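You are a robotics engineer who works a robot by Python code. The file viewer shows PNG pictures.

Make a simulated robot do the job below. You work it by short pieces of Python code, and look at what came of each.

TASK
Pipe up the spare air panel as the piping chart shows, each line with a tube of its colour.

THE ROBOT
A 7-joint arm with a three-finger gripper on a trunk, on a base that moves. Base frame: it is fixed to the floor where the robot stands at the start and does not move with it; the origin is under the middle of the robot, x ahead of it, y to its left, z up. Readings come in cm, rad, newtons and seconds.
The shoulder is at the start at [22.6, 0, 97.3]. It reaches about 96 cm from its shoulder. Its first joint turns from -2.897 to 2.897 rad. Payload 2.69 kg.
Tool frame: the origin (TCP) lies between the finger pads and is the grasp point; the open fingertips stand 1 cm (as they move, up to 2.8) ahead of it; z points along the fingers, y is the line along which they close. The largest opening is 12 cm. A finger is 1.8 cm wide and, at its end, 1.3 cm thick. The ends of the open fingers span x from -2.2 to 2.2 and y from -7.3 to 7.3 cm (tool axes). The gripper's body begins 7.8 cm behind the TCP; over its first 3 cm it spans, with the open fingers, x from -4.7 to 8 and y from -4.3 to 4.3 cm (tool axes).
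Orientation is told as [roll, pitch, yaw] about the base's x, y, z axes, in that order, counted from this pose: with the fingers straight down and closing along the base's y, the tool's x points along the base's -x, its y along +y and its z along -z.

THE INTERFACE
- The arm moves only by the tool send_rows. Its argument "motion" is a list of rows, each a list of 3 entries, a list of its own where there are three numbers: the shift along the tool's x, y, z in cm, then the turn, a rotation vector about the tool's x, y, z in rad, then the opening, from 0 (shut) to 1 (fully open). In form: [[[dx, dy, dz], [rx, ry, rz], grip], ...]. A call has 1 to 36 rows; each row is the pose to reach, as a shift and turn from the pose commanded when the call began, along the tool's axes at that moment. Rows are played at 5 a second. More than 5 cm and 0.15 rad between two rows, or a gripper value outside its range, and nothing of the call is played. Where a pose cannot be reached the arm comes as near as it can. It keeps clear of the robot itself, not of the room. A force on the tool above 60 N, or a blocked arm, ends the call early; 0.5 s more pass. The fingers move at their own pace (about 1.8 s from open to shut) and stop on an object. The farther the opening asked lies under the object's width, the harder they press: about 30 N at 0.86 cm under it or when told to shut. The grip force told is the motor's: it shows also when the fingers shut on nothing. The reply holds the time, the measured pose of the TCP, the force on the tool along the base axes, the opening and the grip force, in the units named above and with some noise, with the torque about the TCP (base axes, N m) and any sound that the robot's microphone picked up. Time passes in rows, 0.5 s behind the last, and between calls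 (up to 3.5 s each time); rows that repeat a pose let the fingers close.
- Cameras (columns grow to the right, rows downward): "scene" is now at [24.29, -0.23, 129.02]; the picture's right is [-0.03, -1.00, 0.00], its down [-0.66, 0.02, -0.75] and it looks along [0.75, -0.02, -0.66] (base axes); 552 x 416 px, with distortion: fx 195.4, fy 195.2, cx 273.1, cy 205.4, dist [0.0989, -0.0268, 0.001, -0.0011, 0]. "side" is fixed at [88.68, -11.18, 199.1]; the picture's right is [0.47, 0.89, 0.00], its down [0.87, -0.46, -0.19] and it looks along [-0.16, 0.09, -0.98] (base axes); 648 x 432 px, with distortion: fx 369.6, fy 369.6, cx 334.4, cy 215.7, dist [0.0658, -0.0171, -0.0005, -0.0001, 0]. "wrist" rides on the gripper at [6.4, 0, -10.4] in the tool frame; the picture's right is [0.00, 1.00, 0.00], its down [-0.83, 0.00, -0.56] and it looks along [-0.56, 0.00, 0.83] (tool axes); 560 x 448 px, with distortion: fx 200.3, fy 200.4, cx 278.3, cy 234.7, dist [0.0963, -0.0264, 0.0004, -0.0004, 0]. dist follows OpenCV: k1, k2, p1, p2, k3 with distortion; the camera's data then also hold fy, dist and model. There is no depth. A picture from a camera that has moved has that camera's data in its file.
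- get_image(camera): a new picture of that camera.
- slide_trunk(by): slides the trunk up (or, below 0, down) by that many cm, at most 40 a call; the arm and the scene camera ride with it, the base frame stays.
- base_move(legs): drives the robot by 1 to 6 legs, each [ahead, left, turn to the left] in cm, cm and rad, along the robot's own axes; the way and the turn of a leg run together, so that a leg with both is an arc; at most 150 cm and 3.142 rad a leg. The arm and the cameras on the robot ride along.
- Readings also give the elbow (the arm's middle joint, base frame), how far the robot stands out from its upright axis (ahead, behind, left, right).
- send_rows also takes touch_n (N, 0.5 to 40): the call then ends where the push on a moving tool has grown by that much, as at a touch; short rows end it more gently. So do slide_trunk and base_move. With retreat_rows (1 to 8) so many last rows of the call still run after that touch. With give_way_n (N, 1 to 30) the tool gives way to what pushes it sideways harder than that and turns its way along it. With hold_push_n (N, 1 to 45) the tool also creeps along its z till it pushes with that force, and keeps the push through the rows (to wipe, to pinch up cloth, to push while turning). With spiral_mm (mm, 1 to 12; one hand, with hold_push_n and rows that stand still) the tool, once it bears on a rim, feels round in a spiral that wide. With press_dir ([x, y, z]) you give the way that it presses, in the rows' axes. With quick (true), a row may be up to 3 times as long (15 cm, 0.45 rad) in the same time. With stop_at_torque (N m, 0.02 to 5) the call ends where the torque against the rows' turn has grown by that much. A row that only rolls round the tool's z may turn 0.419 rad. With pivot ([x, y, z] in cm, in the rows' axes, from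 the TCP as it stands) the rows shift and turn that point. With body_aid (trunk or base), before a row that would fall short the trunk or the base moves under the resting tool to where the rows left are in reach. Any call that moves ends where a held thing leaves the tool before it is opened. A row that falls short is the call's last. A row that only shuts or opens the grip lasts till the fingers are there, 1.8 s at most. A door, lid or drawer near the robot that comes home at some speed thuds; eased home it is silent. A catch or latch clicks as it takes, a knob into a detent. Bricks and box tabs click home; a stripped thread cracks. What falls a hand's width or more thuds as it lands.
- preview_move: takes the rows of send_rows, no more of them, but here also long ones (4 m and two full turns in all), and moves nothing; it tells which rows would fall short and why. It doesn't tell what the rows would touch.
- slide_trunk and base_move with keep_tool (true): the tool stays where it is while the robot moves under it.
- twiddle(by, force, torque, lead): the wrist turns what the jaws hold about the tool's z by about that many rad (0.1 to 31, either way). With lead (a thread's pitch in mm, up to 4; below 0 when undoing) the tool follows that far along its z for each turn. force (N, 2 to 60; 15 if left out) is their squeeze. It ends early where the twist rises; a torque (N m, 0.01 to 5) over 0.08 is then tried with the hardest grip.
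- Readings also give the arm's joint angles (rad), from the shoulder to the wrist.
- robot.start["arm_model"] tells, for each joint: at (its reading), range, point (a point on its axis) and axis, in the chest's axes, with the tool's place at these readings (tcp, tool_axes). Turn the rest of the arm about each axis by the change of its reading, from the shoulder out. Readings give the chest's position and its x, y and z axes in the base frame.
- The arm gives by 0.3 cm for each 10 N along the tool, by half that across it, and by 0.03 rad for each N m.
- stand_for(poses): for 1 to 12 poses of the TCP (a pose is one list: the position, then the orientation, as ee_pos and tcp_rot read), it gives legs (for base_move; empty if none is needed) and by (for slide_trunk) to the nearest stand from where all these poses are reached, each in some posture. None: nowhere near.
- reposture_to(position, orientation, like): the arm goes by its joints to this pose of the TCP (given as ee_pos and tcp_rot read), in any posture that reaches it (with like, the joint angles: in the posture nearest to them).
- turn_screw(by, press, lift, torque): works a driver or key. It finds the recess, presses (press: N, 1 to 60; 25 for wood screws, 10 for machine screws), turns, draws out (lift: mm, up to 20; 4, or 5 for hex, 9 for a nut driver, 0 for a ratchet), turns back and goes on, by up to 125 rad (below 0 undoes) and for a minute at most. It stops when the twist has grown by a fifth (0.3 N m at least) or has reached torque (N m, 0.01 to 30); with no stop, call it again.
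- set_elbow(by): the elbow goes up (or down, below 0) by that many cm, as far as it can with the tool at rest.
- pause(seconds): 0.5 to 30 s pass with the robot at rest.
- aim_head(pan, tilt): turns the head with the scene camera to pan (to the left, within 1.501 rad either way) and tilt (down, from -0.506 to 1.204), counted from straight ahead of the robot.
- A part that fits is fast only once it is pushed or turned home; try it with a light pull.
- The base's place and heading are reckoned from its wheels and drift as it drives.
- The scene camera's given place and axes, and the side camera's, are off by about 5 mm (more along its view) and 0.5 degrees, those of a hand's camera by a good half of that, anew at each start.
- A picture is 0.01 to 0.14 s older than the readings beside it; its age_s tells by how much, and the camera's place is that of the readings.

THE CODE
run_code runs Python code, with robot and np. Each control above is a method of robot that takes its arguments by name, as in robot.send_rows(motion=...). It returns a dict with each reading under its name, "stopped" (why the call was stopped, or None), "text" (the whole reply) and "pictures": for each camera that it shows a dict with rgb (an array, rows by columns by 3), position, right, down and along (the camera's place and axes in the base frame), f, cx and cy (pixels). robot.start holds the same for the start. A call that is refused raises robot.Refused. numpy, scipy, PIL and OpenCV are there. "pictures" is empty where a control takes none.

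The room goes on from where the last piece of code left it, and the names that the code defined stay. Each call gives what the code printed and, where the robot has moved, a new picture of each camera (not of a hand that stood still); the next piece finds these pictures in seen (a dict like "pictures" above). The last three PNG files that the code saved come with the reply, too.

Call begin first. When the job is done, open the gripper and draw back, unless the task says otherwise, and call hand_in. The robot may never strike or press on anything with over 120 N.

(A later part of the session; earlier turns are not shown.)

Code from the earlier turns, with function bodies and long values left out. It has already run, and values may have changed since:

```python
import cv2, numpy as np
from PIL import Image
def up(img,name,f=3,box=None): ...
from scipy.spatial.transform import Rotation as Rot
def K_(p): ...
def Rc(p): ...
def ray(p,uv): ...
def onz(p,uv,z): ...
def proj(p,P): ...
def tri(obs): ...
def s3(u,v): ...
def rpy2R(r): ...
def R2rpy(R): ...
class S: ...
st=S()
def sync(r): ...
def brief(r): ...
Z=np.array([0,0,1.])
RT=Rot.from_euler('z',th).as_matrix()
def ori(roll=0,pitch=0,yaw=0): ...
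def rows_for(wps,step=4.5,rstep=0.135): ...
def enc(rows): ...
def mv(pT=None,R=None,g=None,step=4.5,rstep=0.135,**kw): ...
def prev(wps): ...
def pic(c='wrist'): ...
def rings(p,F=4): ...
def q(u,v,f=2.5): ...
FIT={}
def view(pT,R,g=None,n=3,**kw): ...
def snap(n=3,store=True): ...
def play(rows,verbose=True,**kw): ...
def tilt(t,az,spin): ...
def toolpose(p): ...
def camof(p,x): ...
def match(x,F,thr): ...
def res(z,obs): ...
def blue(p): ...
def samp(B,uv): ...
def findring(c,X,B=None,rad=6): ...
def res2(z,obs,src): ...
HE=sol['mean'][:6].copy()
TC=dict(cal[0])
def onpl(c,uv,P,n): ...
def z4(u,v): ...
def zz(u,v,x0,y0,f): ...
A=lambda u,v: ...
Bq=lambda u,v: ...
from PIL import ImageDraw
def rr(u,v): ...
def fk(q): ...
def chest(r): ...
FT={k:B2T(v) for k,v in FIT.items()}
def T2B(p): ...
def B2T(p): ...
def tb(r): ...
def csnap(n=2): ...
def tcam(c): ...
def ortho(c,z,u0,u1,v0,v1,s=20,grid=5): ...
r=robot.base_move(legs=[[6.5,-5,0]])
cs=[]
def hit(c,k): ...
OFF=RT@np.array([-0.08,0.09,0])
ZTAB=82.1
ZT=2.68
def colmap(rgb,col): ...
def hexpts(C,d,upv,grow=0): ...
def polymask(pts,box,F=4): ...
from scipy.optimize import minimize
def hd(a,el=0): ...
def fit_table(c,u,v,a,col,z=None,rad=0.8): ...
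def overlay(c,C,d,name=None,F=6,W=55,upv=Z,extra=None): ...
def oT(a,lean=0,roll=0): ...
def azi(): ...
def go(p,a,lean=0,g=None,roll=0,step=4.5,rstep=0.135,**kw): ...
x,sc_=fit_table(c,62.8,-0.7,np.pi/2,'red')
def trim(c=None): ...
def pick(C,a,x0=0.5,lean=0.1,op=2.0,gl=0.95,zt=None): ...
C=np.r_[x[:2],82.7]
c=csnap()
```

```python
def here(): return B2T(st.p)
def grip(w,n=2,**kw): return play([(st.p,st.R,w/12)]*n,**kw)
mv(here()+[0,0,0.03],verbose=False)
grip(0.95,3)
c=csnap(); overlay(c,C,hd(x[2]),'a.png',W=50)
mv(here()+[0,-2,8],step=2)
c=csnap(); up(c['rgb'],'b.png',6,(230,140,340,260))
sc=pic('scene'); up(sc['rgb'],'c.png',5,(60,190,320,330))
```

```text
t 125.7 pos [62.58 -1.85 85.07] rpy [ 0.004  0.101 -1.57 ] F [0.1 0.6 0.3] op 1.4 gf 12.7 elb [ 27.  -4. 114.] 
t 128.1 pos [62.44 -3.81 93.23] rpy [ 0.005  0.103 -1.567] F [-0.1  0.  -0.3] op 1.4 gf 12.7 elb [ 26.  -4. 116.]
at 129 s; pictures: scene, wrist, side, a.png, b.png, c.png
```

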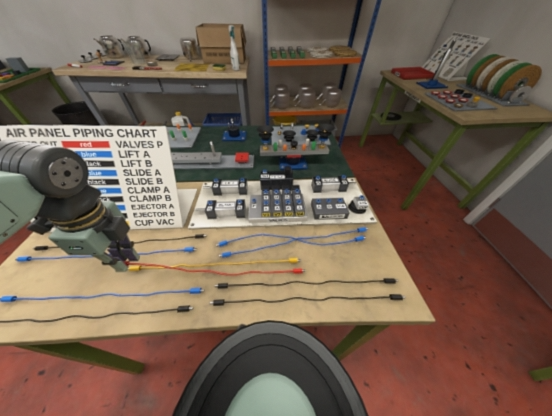

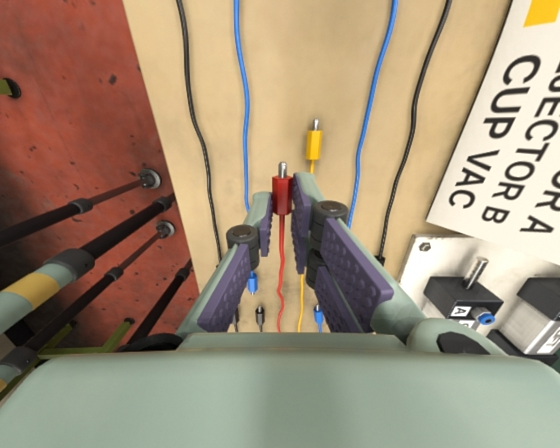

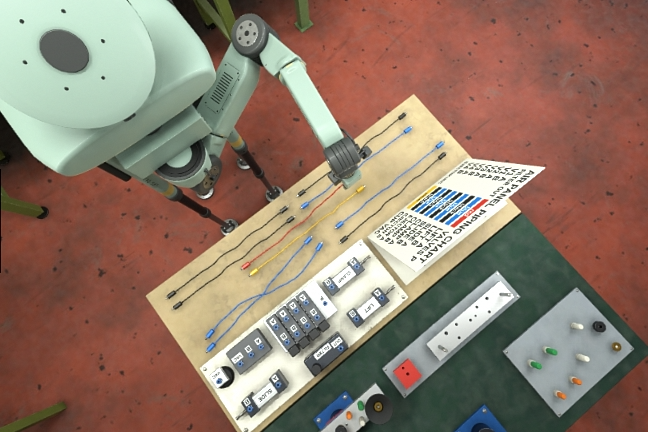

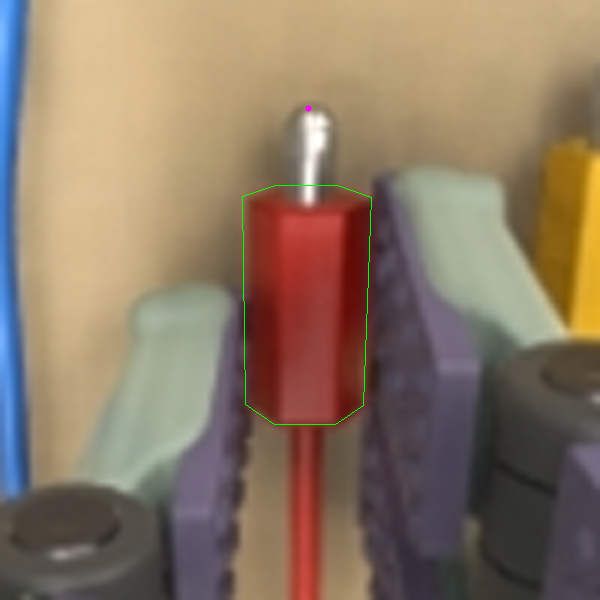

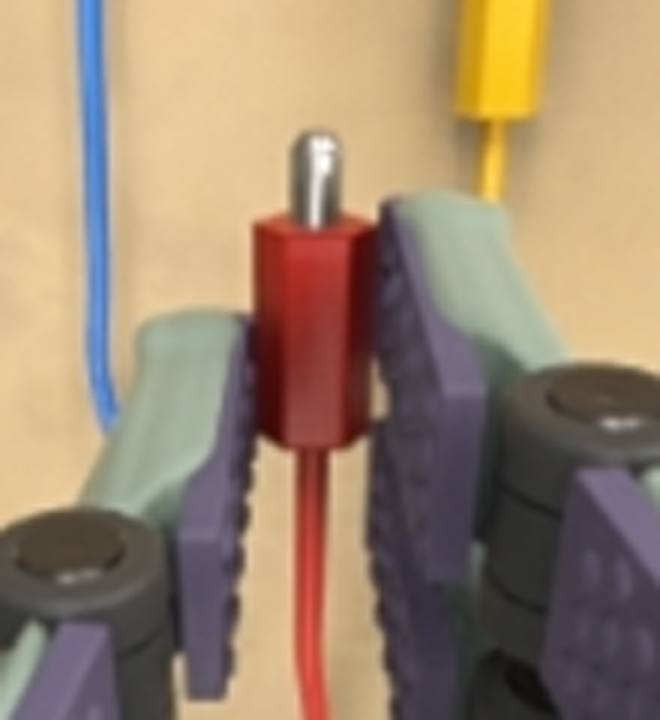

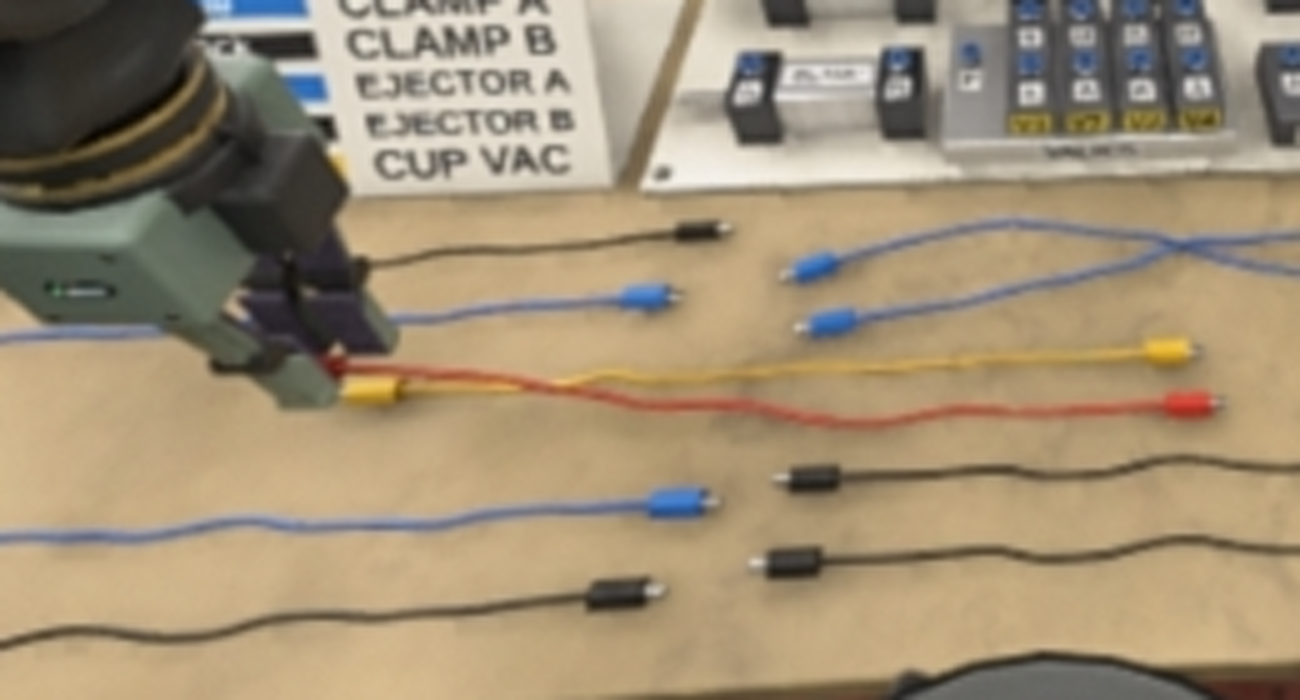

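```python
go([70,-12,93],0.7,0.05,step=2.5,rstep=0.1)
go([74.5,-19.5,88],0,0,step=2.5,rstep=0.1)
c=trim(csnap()); up(c['rgb'],'b.png',5,(190,90,380,300))
sc=pic('scene'); up(sc['rgb'],'c.png',5,(120,190,400,330))
```

```text
t 131.2 pos [ 70.   -12.1   92.74] rpy [-1.000e-03  5.000e-02 -2.442e+00] F [-0.1 -0.3  0.1] op 1.4 gf 12.5 elb [ 35.  -2. 113.] 
t 133.3 pos [ 74.34 -19.58  87.83] rpy [-3.000e-03  1.000e-03  3.136e+00] F [ 0.5 -0.1 -0.2] op 1.4 gf 12.7 elb [ 43.  -1. 110.]
at 134 s; pictures: scene, wrist, side, b.png, c.png
```

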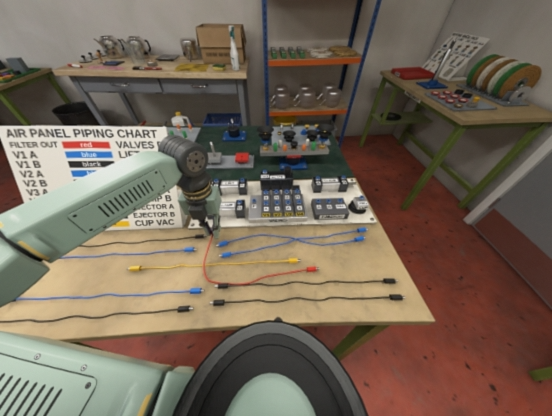

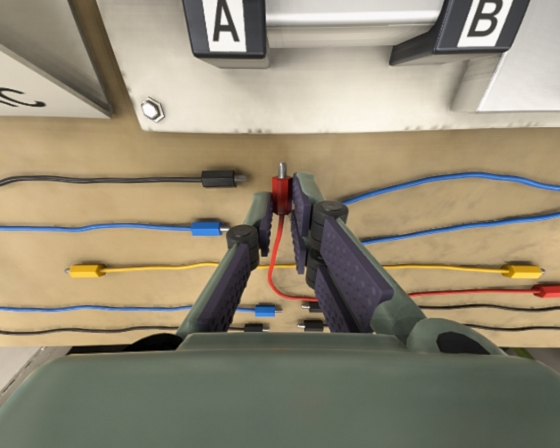

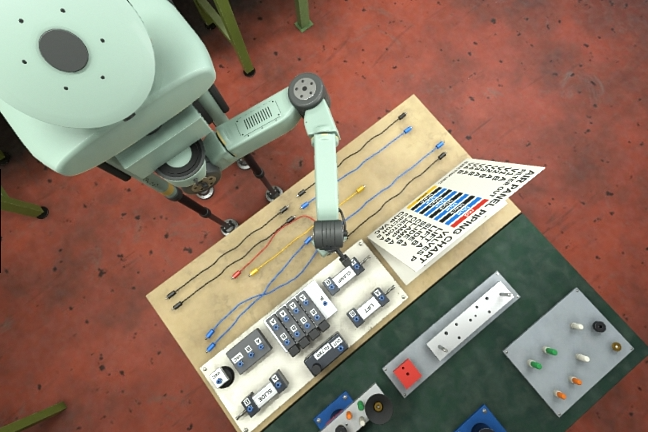

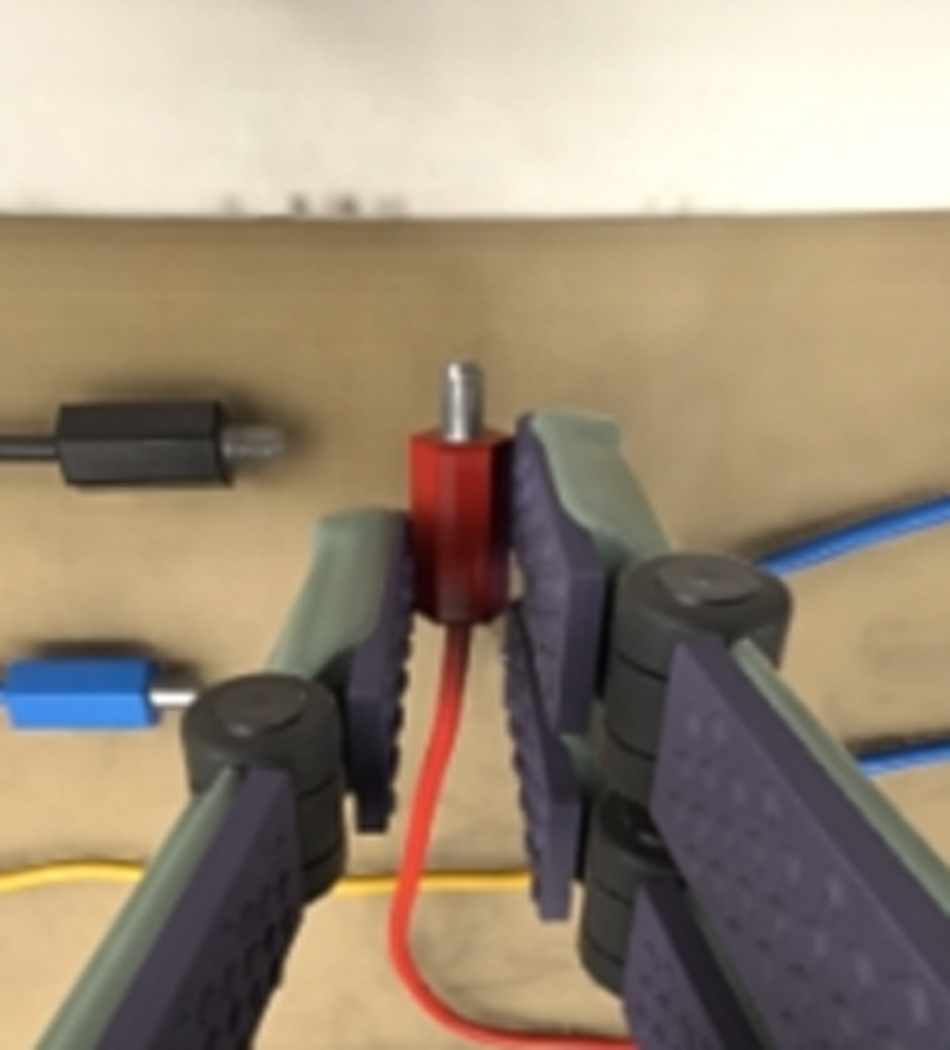

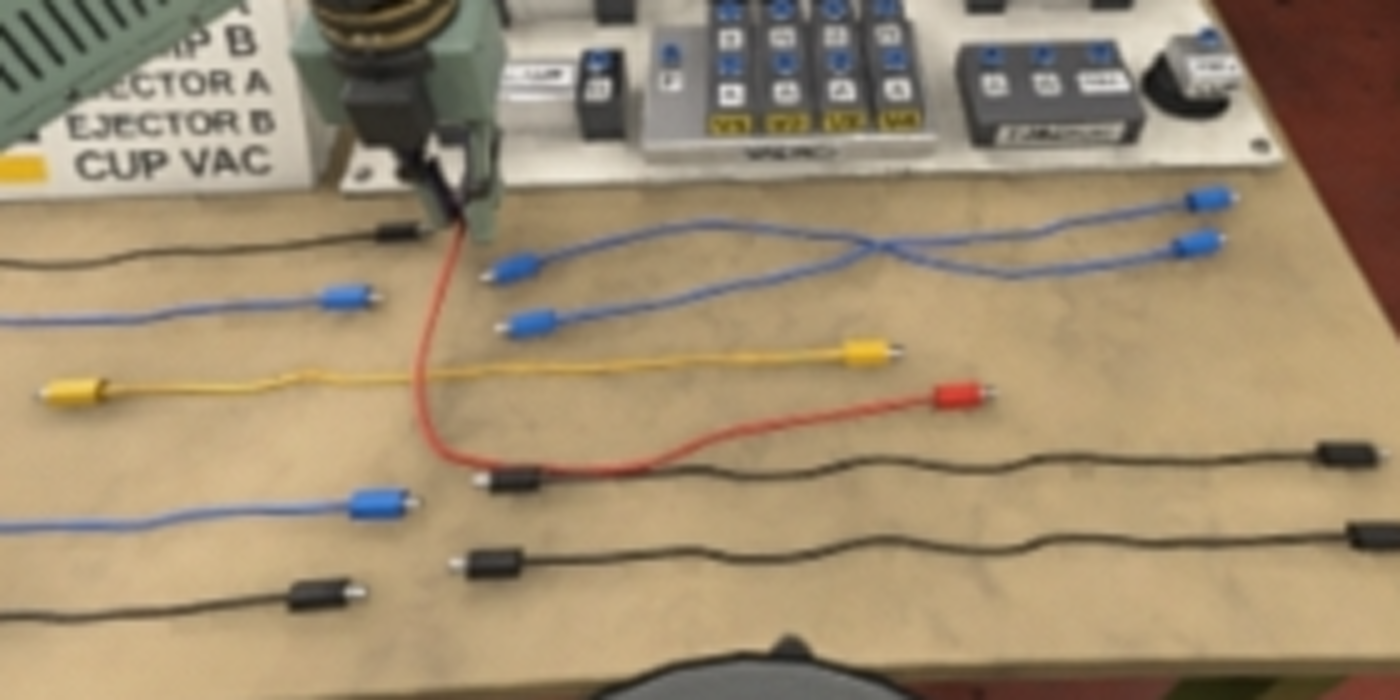

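```python
print('edge',onz(c,zz(462,213,190,90,5),82.9),onz(c,zz(900,210,190,90,5),82.9))
tipT=onpl(TC,zz(462,361,190,90,5),[0,0,2.33],[0,0,1]); print('tip end tool',tipT)
UE=78.55; VS=-19.4
ln=0.2; R=oT(0,-ln); tc=np.array([tipT[0]-0.2,0,2.33]); hc=2.2*np.sin(ln)+ZT*np.cos(ln)
p=np.array([UE-0.2,VS,0])-R@tc; p[2]=ZTAB+hc+0.1
go(p+[-0.6,0,1.5],0,-ln,step=1); robot.pause(seconds=0.6); trim(csnap(2))
go(p+[-0.6,0,0],0,-ln,step=0.3,touch_n=3)
r=go(p+[0.4,0,0],0,-ln,step=0.1,touch_n=2.5); print('expected',p)
c=csnap(); up(c['rgb'],'b.png',6,(230,120,340,260))
```

```text
edge [ 78.4940136 -19.5409572  82.9      ] [ 78.46477779 -25.38977878  82.9       ]
tip end tool [ 2.87969898 -0.04494251  2.33      ]
t 135.1 pos [ 75.64 -19.35  86.74] rpy [ 0.004 -0.2    3.14 ] F [-0.   0.4  0.1] op 1.4 gf 12.7 elb [ 48.  -3. 110.] 
t 138.4 pos [ 75.42 -19.43  85.53] rpy [ 0.004 -0.198  3.14 ] F [-0.8 -0.3  0.3] op 1.4 gf 12.3 elb [ 48.  -3. 110.] STOP stopped in row 5: the force on the tool changed by as much a
t 139.6 pos [ 75.59 -19.39  85.41] rpy [-3.000e-03 -1.960e-01  3.141e+00] F [0.1 0.4 0.1] op 1.4 gf 12.9 elb [ 48.  -2. 110.] STOP stopped in row 3: the force on the tool changed by as much a
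expected [ 76.18661614 -19.4         85.26365096]
at 141 s; pictures: scene, wrist, side, b.png
```

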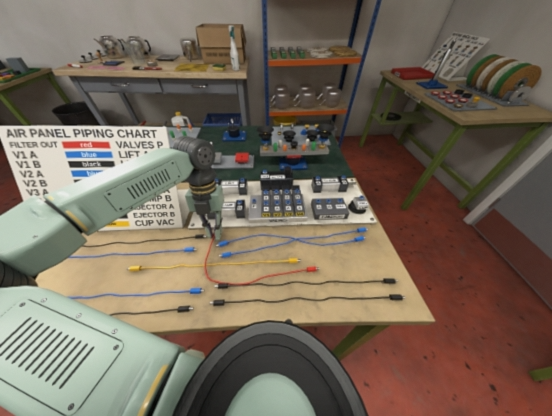

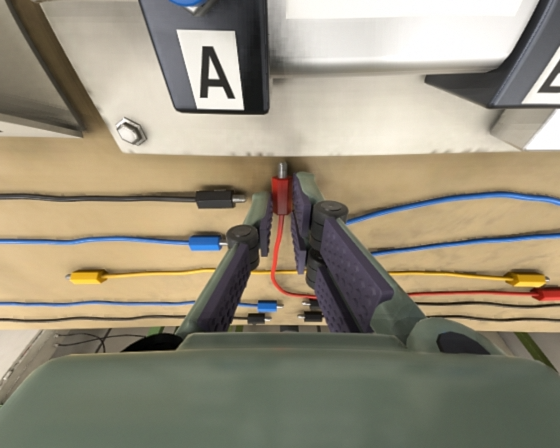

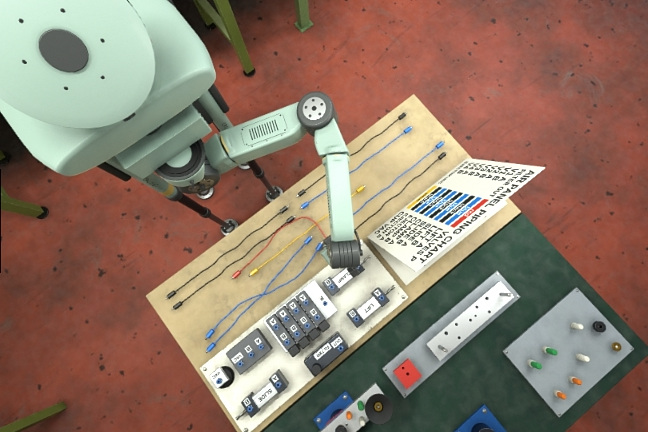

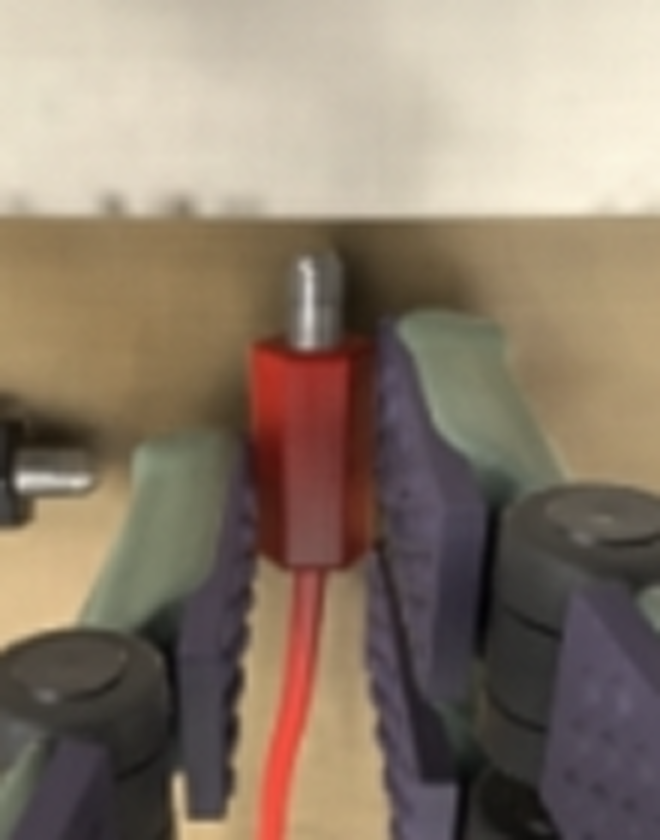

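```python
tipT=onpl(TC,zz(462,361,190,90,5),[0,0,2.65],[0,0,1]); print(tipT)
tc=np.array([tipT[0]-0.22,0,2.63]); pin=np.array([0.1,0,2.39])
mv(here()+[0,0,0.08],verbose=False)
r=mv(here()+[1.0,0,0],step=0.1,touch_n=3)
c=csnap(); TIPC=c['t']+c['R']@tc; print('tip centre',TIPC)
def arc_pose(s,TIPC,tc,pin,ln,shr=0.5,a=0):
    L0=np.linalg.norm(tc-pin); a0=np.arctan2(tc[2]-pin[2],tc[0]-pin[0])
    al=a0+(np.pi/2-a0)*s; l=ln*max(0,1-s); L=L0-shr*min(1,s)**0.6; th_=al+l
    R=oT(a,-l); P=TIPC+L*(-np.cos(th_)*hd(a)+np.sin(th_)*Z)
    return T2B(P-R@pin),RT@R,st.g
TIPC[2]=ZTAB+0.25
for s0,s1 in[(0,.15),(.15,.3),(.3,.45)]:
    play([arc_pose(s,TIPC,tc,pin,ln) for s in np.linspace(s0,s1,5)[1:]])
c=csnap(); up(c['rgb'],'b.png',6,(230,120,340,260))
```

```text
[ 2.79839648 -0.03892263  2.65      ]
t 143.5 pos [ 76.2  -19.3   85.45] rpy [-3.000e-03 -1.980e-01  3.141e+00] F [-1.2  0.1 -0.3] op 1.4 gf 12.7 elb [ 49.  -3. 110.] STOP stopped in row 9: the force on the tool changed by as much a
tip centre [ 78.24504746 -19.26881784  82.41746999]
t 145.7 pos [ 76.34 -19.29  85.97] rpy [-2.000e-03 -1.830e-01 -3.135e+00] F [-4.5  0.5  1.6] op 1.28 gf 8.5 elb [ 48.  -3. 110.] 
t 146.8 pos [ 76.44 -19.36  86.2 ] rpy [-1.000e-03 -1.540e-01 -3.135e+00] F [-6.3 -0.6  0.2] op 1.22 gf 8.8 elb [ 48.  -3. 110.] 
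t 147.9 pos [ 77.01 -19.26  86.49] rpy [-1.000e-03 -1.230e-01 -3.139e+00] F [-4.9 -0.   0.7] op 1.22 gf 8.8 elb [ 48.  -3. 110.]
at 149 s; pictures: scene, wrist, side, b.png
```

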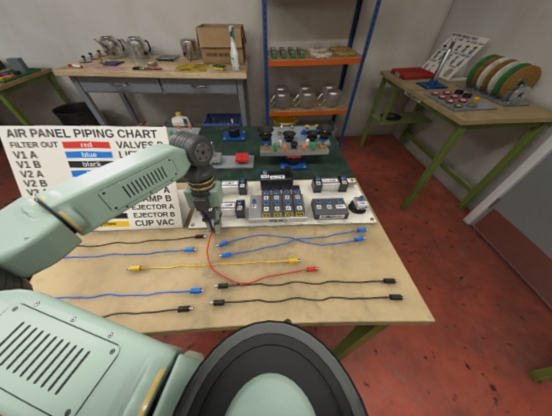

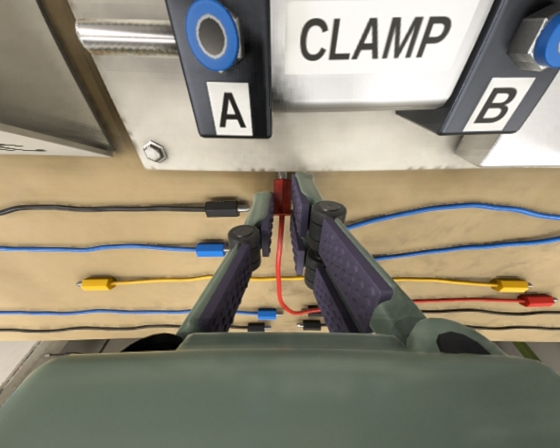

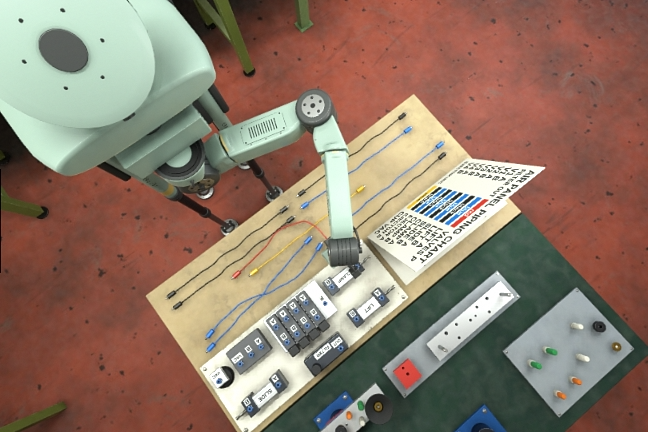

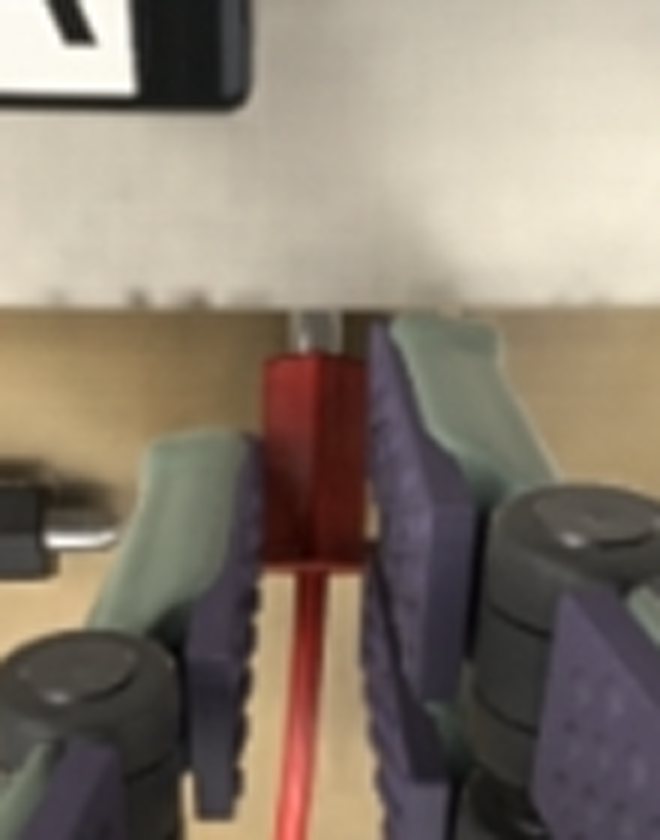

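```python
ims=[]
for s0,s1 in[(.45,.65),(.65,.85),(.85,1.0)]:
    play([arc_pose(s,TIPC,tc,pin,ln) for s in np.linspace(s0,s1,5)[1:]])
    c=csnap(1); ims.append(c['rgb'][140:270,235:335])
up(np.hstack(ims),'b.png',5)
```

```text
t 150.0 pos [ 77.29 -19.31  87.  ] rpy [-3.000e-03 -8.400e-02  3.141e+00] F [-5.1  0.   3.7] op 1.22 gf 8.6 elb [ 47.  -3. 110.] 
t 151.7 pos [ 77.78 -19.32  87.15] rpy [-3.000e-03 -4.600e-02 -3.137e+00] F [-5.3  1.2  6.4] op 1.22 gf 8.3 elb [ 47.  -2. 110.] 
t 153.4 pos [ 78.17 -19.34  87.13] rpy [-1.000e-03 -8.000e-03 -3.138e+00] F [-4.7  1.   9.3] op 1.22 gf 8.2 elb [ 47.  -2. 110.]
at 154 s; pictures: scene, wrist, side, b.png
```

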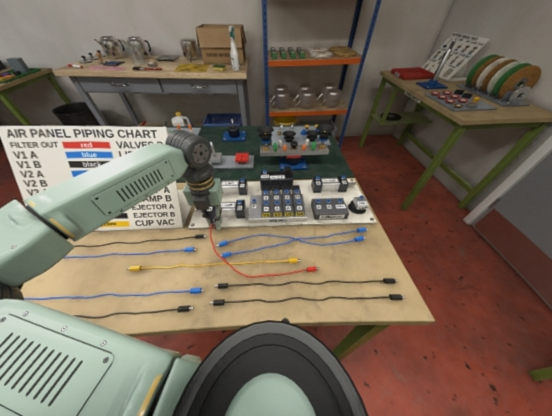

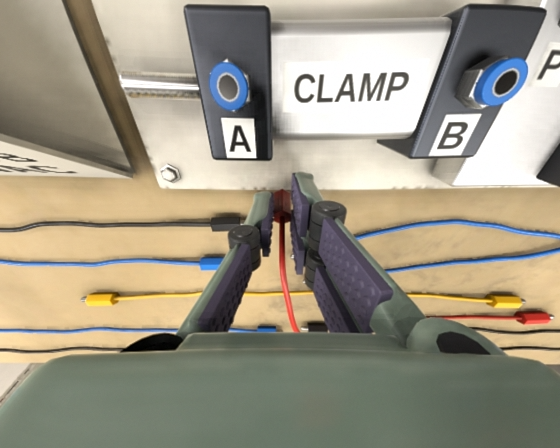

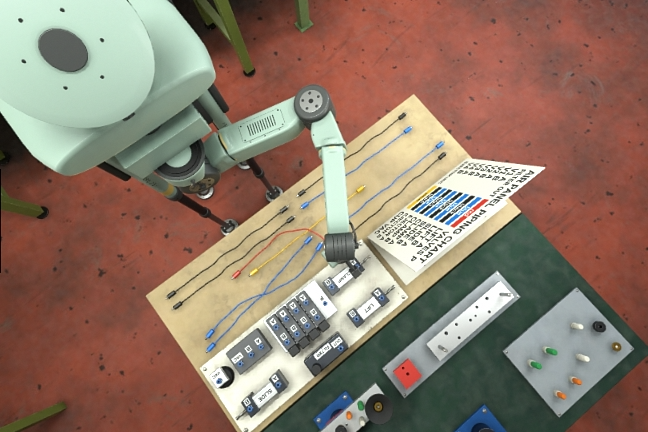

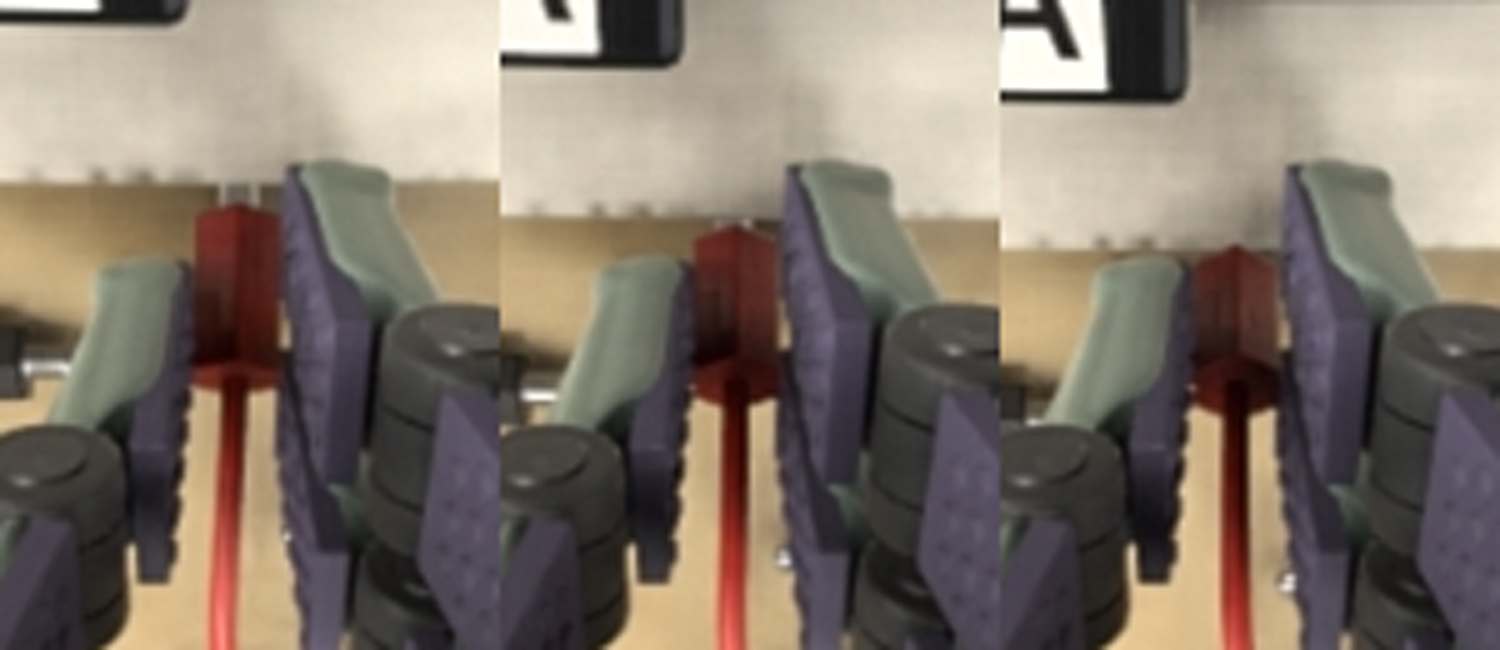

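```python
def rear_solve(tipc,uv,Lr=3.2):
    d=ray(TC,uv);o=TC['position']; b=(tipc-o)@d; h2=np.sum((o+b*d-tipc)**2); return o+(b-np.sqrt(max(0,Lr**2-h2)))*d
tcn=c['R'].T@(np.array([78.28,-19.3,ZTAB+0.22])-c['t']); print(tcn,c['t'])
for row in(378,385,390):
    Pr=rear_solve(tcn,zz(237,row,235,140,5)); d=(tcn-Pr)/3.2; print(Pr,np.degrees(np.arctan2(d[2],d[0])))
Pr=rear_solve(tcn,zz(237,385,235,140,5)); d=(tcn-Pr)/3.2
ct=dict(TC); ct['rgb']=c['rgb']
overlay(ct,Pr+1.2*d,d,'a.png',F=10,W=35,upv=np.array([0,1.,0]),extra=hexpts(Pr+1.2*d,d,np.array([0,1.,0])))
sc=pic('scene'); up(sc['rgb'],'c.png',8,(170,180,300,290))
```

```text
[ 0.12923628 -0.01744252  4.95468301] [ 78.19497426 -19.3240745   87.27561106]
[-0.50918937  0.00198855  1.81907539] 78.49159422377363
[-0.6341774   0.00437813  1.84715611] 76.19770691391182
[-0.7267065   0.00619707  1.87137259] 74.48507282172223
at 154 s; pictures: a.png, c.png
```

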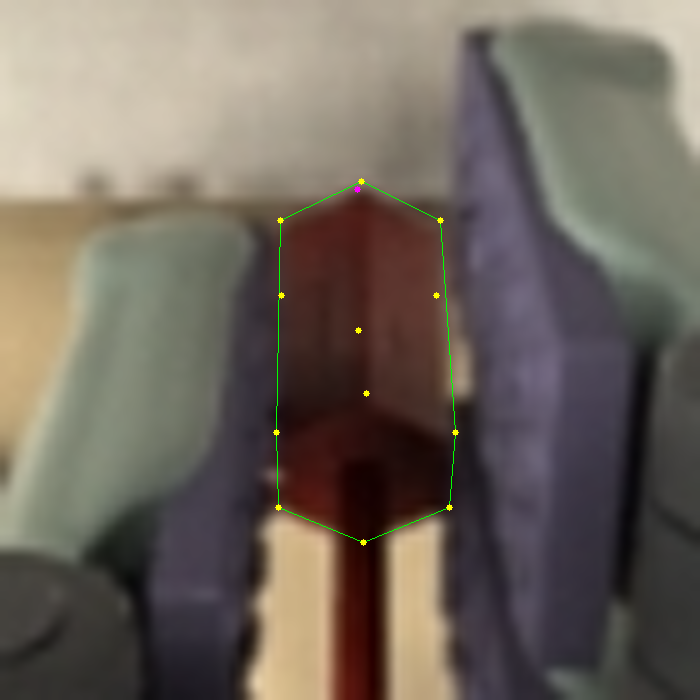

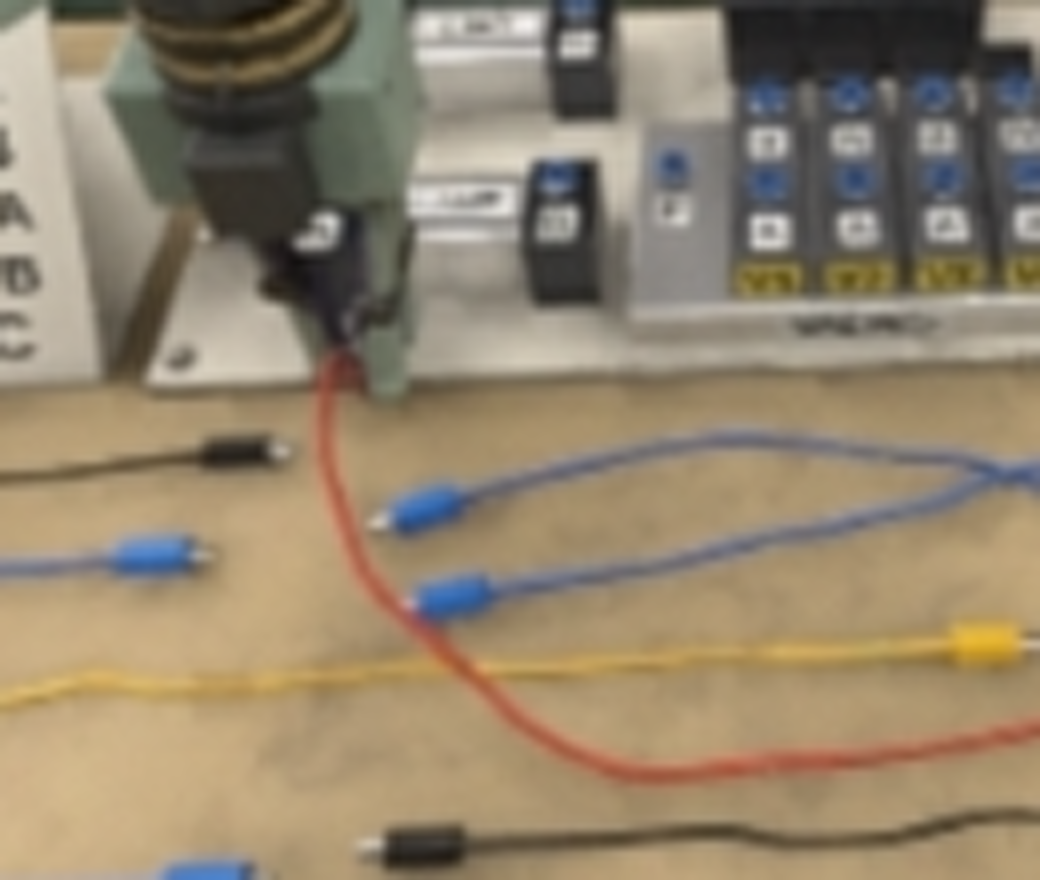

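```python
print(here())
ims=[]
for dp in([0.5,0,-0.05],[0,0,-0.45],[0,0,-0.45]):
    mv(here()+dp,step=0.12)
    c=csnap(1); ims.append(c['rgb'][160:260,245:325]); tcn=c['R'].T@(np.array([78.28,-19.3,ZTAB+0.22])-c['t']); print(tcn)
up(np.hstack(ims),'b.png',6)
```

```text
[ 78.14504746 -19.26881784  86.72998978]
t 155.2 pos [ 78.57 -19.23  87.06] rpy [-1.000e-03 -8.000e-03 -3.138e+00] F [-4.1  0.6  8.6] op 1.22 gf 8.4 elb [ 47.  -2. 110.] 
[-0.27741676  0.03358542  4.83536468]
t 156.7 pos [ 78.58 -19.29  86.82] rpy [-1.000e-03 -6.000e-03 -3.138e+00] F [-2.2  0.8  9. ] op 1.22 gf 8.9 elb [ 47.  -2. 110.] 
[-0.36917977  0.00703225  4.48679649]
t 158.1 pos [ 78.66 -19.4   86.25] rpy [ 1.000e-03 -6.000e-03 -3.138e+00] F [-2.4  1.   9.8] op 1.22 gf 8.6 elb [ 47.  -2. 109.] 
[-0.45761384 -0.16512598  3.99012895]
at 159 s; pictures: scene, wrist, side, b.png
```

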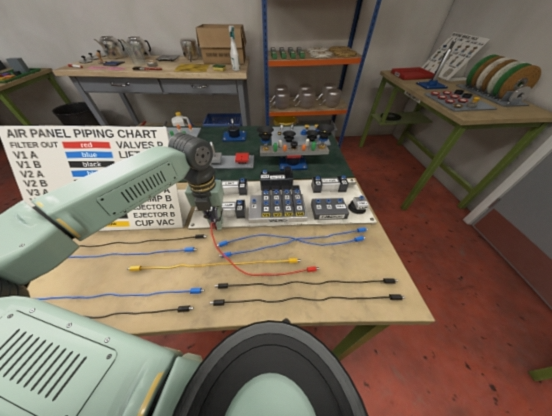

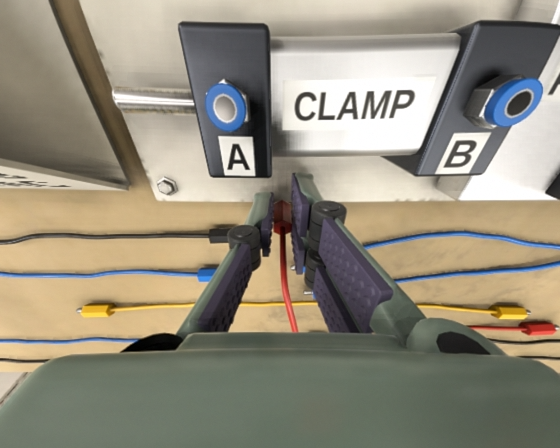

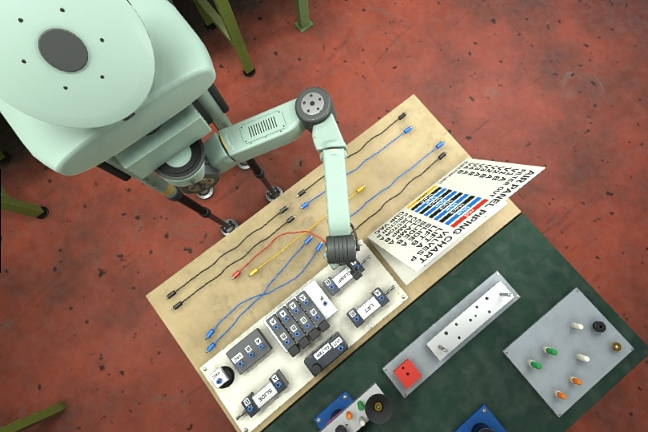

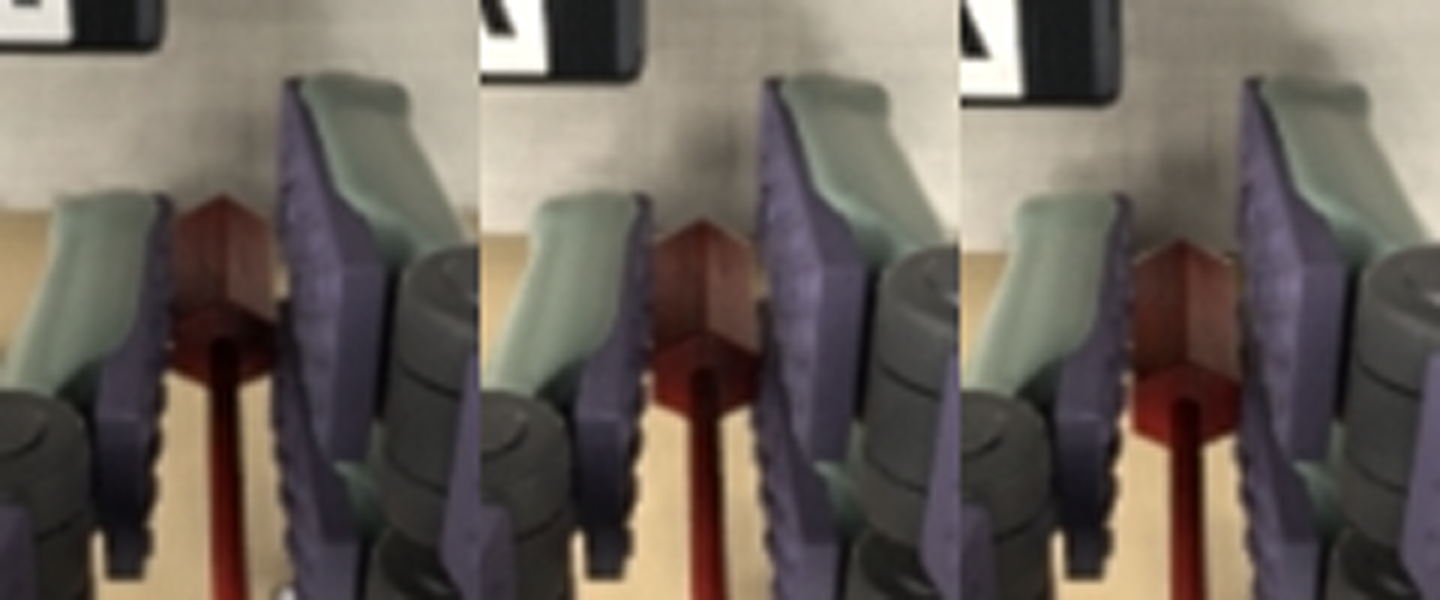

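```python
mv(here()+[-0.1,0,0.45],step=0.2); 
grip(0.0,4)
mv(here()+[-1.3,0,0.8],step=0.5)
robot.pause(seconds=0.6); trim(csnap(2))
r=mv(here()+[0,0,-1.5],step=0.1,touch_n=3)
c=csnap(3); ztip=c['t'][2]-ZTAB; print('tip end z in tool',ztip,st.r['ft_force'])
def fit_hand(rgb,col,ztip,x0=-0.45,al=1.45,y0=0.0,freez=False):
    box=np.array([262,170,302,250]); M=cv2.resize(colmap(rgb,col)[box[1]:box[3],box[0]:box[2]],None,fx=4,fy=4,interpolation=cv2.INTER_LINEAR)-0.5
    def geo(x):
        d=np.array([np.cos(x[1]),0,np.sin(x[1])]); return np.array([x[0],x[2],ztip-0.22])-2.0*d,d
    def f(x):
        C,d=geo(x); m=polymask(proj(TC,hexpts(C,d,np.array([0,1.,0]))),box); return -(m*M).sum()/16/500
    x0=np.array(min(([x0+i,al+j,y0] for i in np.arange(-.6,.61,.15) for j in np.arange(-.3,.31,.1)),key=f))
    o=minimize(f,x0,method='Nelder-Mead',options=dict(initial_simplex=np.r_[[x0],x0+np.diag([.1,.06,.05])],xatol=.002,fatol=1e-5))
    return o.x,geo(o.x),-o.fun
def show_hand(rgb,C,d,name=None):
    ct=dict(TC); ct['rgb']=rgb
    return overlay(ct,C,d,name,F=10,W=30,upv=np.array([0,1.,0]),extra=hexpts(C,d,np.array([0,1.,0])))
xh,(Ch,dh),s_=fit_hand(c['rgb'],'red',ztip); print(xh,np.degrees(xh[1]),Ch,s_)
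show_hand(c['rgb'],Ch,dh,'a.png')
up((colmap(c['rgb'],'red')*255).astype(np.uint8),'b.png',8,(252,175,312,245))
```

```text
t 159.6 pos [ 78.55 -19.32  86.29] rpy [ 1.000e-03 -5.000e-03 -3.141e+00] F [1.2 0.9 0. ] op 1.22 gf 7.9 elb [ 47.  -2. 109.] 
t 160.8 pos [ 78.57 -19.33  86.29] rpy [ 1.000e-03 -5.000e-03 -3.141e+00] F [ 0.1 -0.2 -0.8] op 1.22 gf 29.0 elb [ 47.  -2. 109.] 
t 162.0 pos [ 77.35 -19.22  87.17] rpy [ 1.000e-03 -3.000e-03 -3.139e+00] F [ 0.3 -0.5  0.7] op 1.22 gf 28.8 elb [ 46.  -2. 110.] 
t 166.3 pos [ 77.13 -19.31  86.33] rpy [ 1.000e-03 -5.000e-03 -3.141e+00] F [-0.3 -0.2  0.2] op 1.22 gf 29.0 elb [ 46.  -2. 110.] STOP stopped in row 11: the force on the tool changed by as much 
tip end z in tool 4.242725884701997 [-0.3, -0.3, 0.2]
[-3.0964955   2.17158407 -0.01289612] 124.42260209063136 [-1.9659106  -0.01289612  2.37294475] 0.08642168102400268
at 168 s; pictures: scene, wrist, side, a.png, b.png
```

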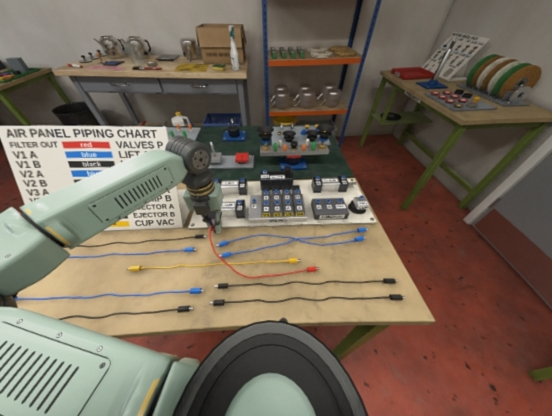

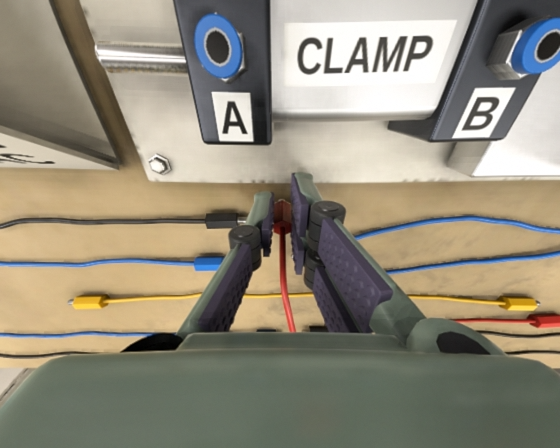

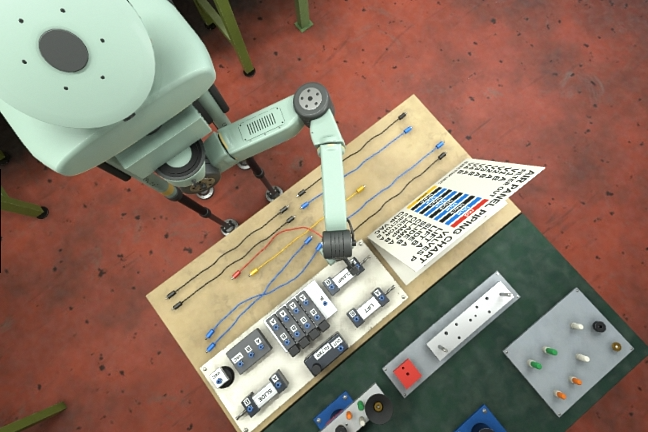

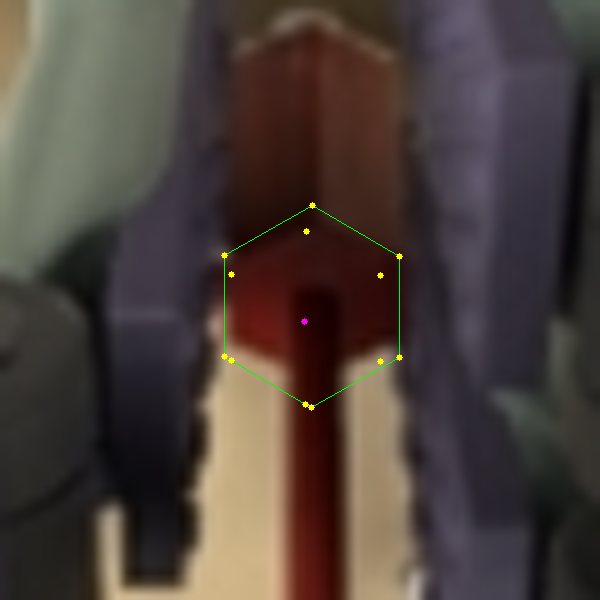

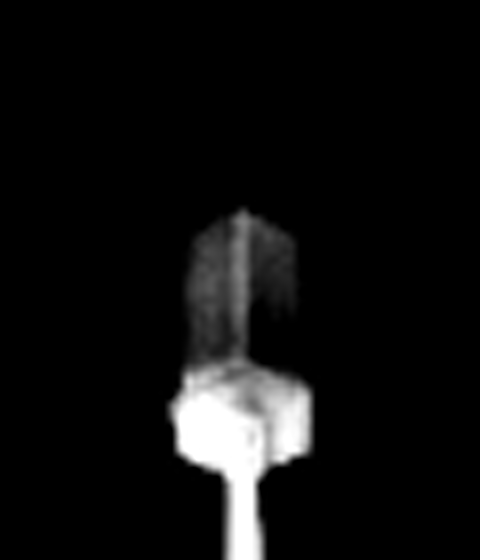

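```python
EY=np.array([0,1.,0])
def fit_hand(rgb,col,ztip,x0=-0.45,al=1.45):
    ch=np.sqrt(rgb[...,0 if col=='blue' else 2].astype(float)+10)
    def geo(x):
        d=np.array([np.cos(x[1]),0,np.sin(x[1])]); return np.array([x[0],0,ztip-0.22])-2.0*d,d
    ys=np.array([-.48,-.42,-.36,.36,.42,.48]); yf=np.array([-.45,-.35,-.25,-.15,.15,.25,.35,.45])
    def f(x,det=False):
        C,d=geo(x); e=np.cross(EY,d)   # toward +x
        Pf=C+1.2*d+np.outer(0.7-0.577*abs(yf),e)+np.outer(yf,EY); Pr=C-1.2*d-np.outer(0.7-0.577*abs(ys),e)+np.outer(ys,EY)
        uf,ur=proj(TC,Pf),proj(TC,Pr); o=np.array([0,0.8])
        gf=(samp(ch,uf-o)-samp(ch,uf+o)); gr=(samp(ch,ur+o)-samp(ch,ur-o))
        if det: return gf.mean(),gr.mean()
        return -(np.sqrt(max(gf.mean(),0))+np.sqrt(max(gr.mean(),0)))
    x0=np.array(min(([x0+i,al+j] for i in np.arange(-.8,.81,.05) for j in np.arange(-.35,.36,.025)),key=f))
    o=minimize(f,x0,method='Nelder-Mead',options=dict(initial_simplex=np.r_[[x0],x0+np.diag([.04,.02])],xatol=.002,fatol=1e-5))
    return o.x,geo(o.x),np.round(f(o.x,True),1)
mv(here()+[0.5,0,3],step=1.5)
c=csnap(3)
xh,(Ch,dh),s_=fit_hand(c['rgb'],'red',ztip); print(xh,np.degrees(xh[1]),Ch,s_)
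show_hand(c['rgb'],Ch,dh,'a.png')
```

```text
t 168.8 pos [ 77.83 -19.28  89.36] rpy [ 1.000e-03 -5.000e-03 -3.141e+00] F [-0.3 -0.   0. ] op 1.22 gf 28.8 elb [ 46.  -2. 111.] 
[-0.58897363  1.48516064] 85.09343659407446 [-0.76003574  0.          2.03005487] [3.7 5. ]
at 170 s; pictures: scene, wrist, side, a.png
```

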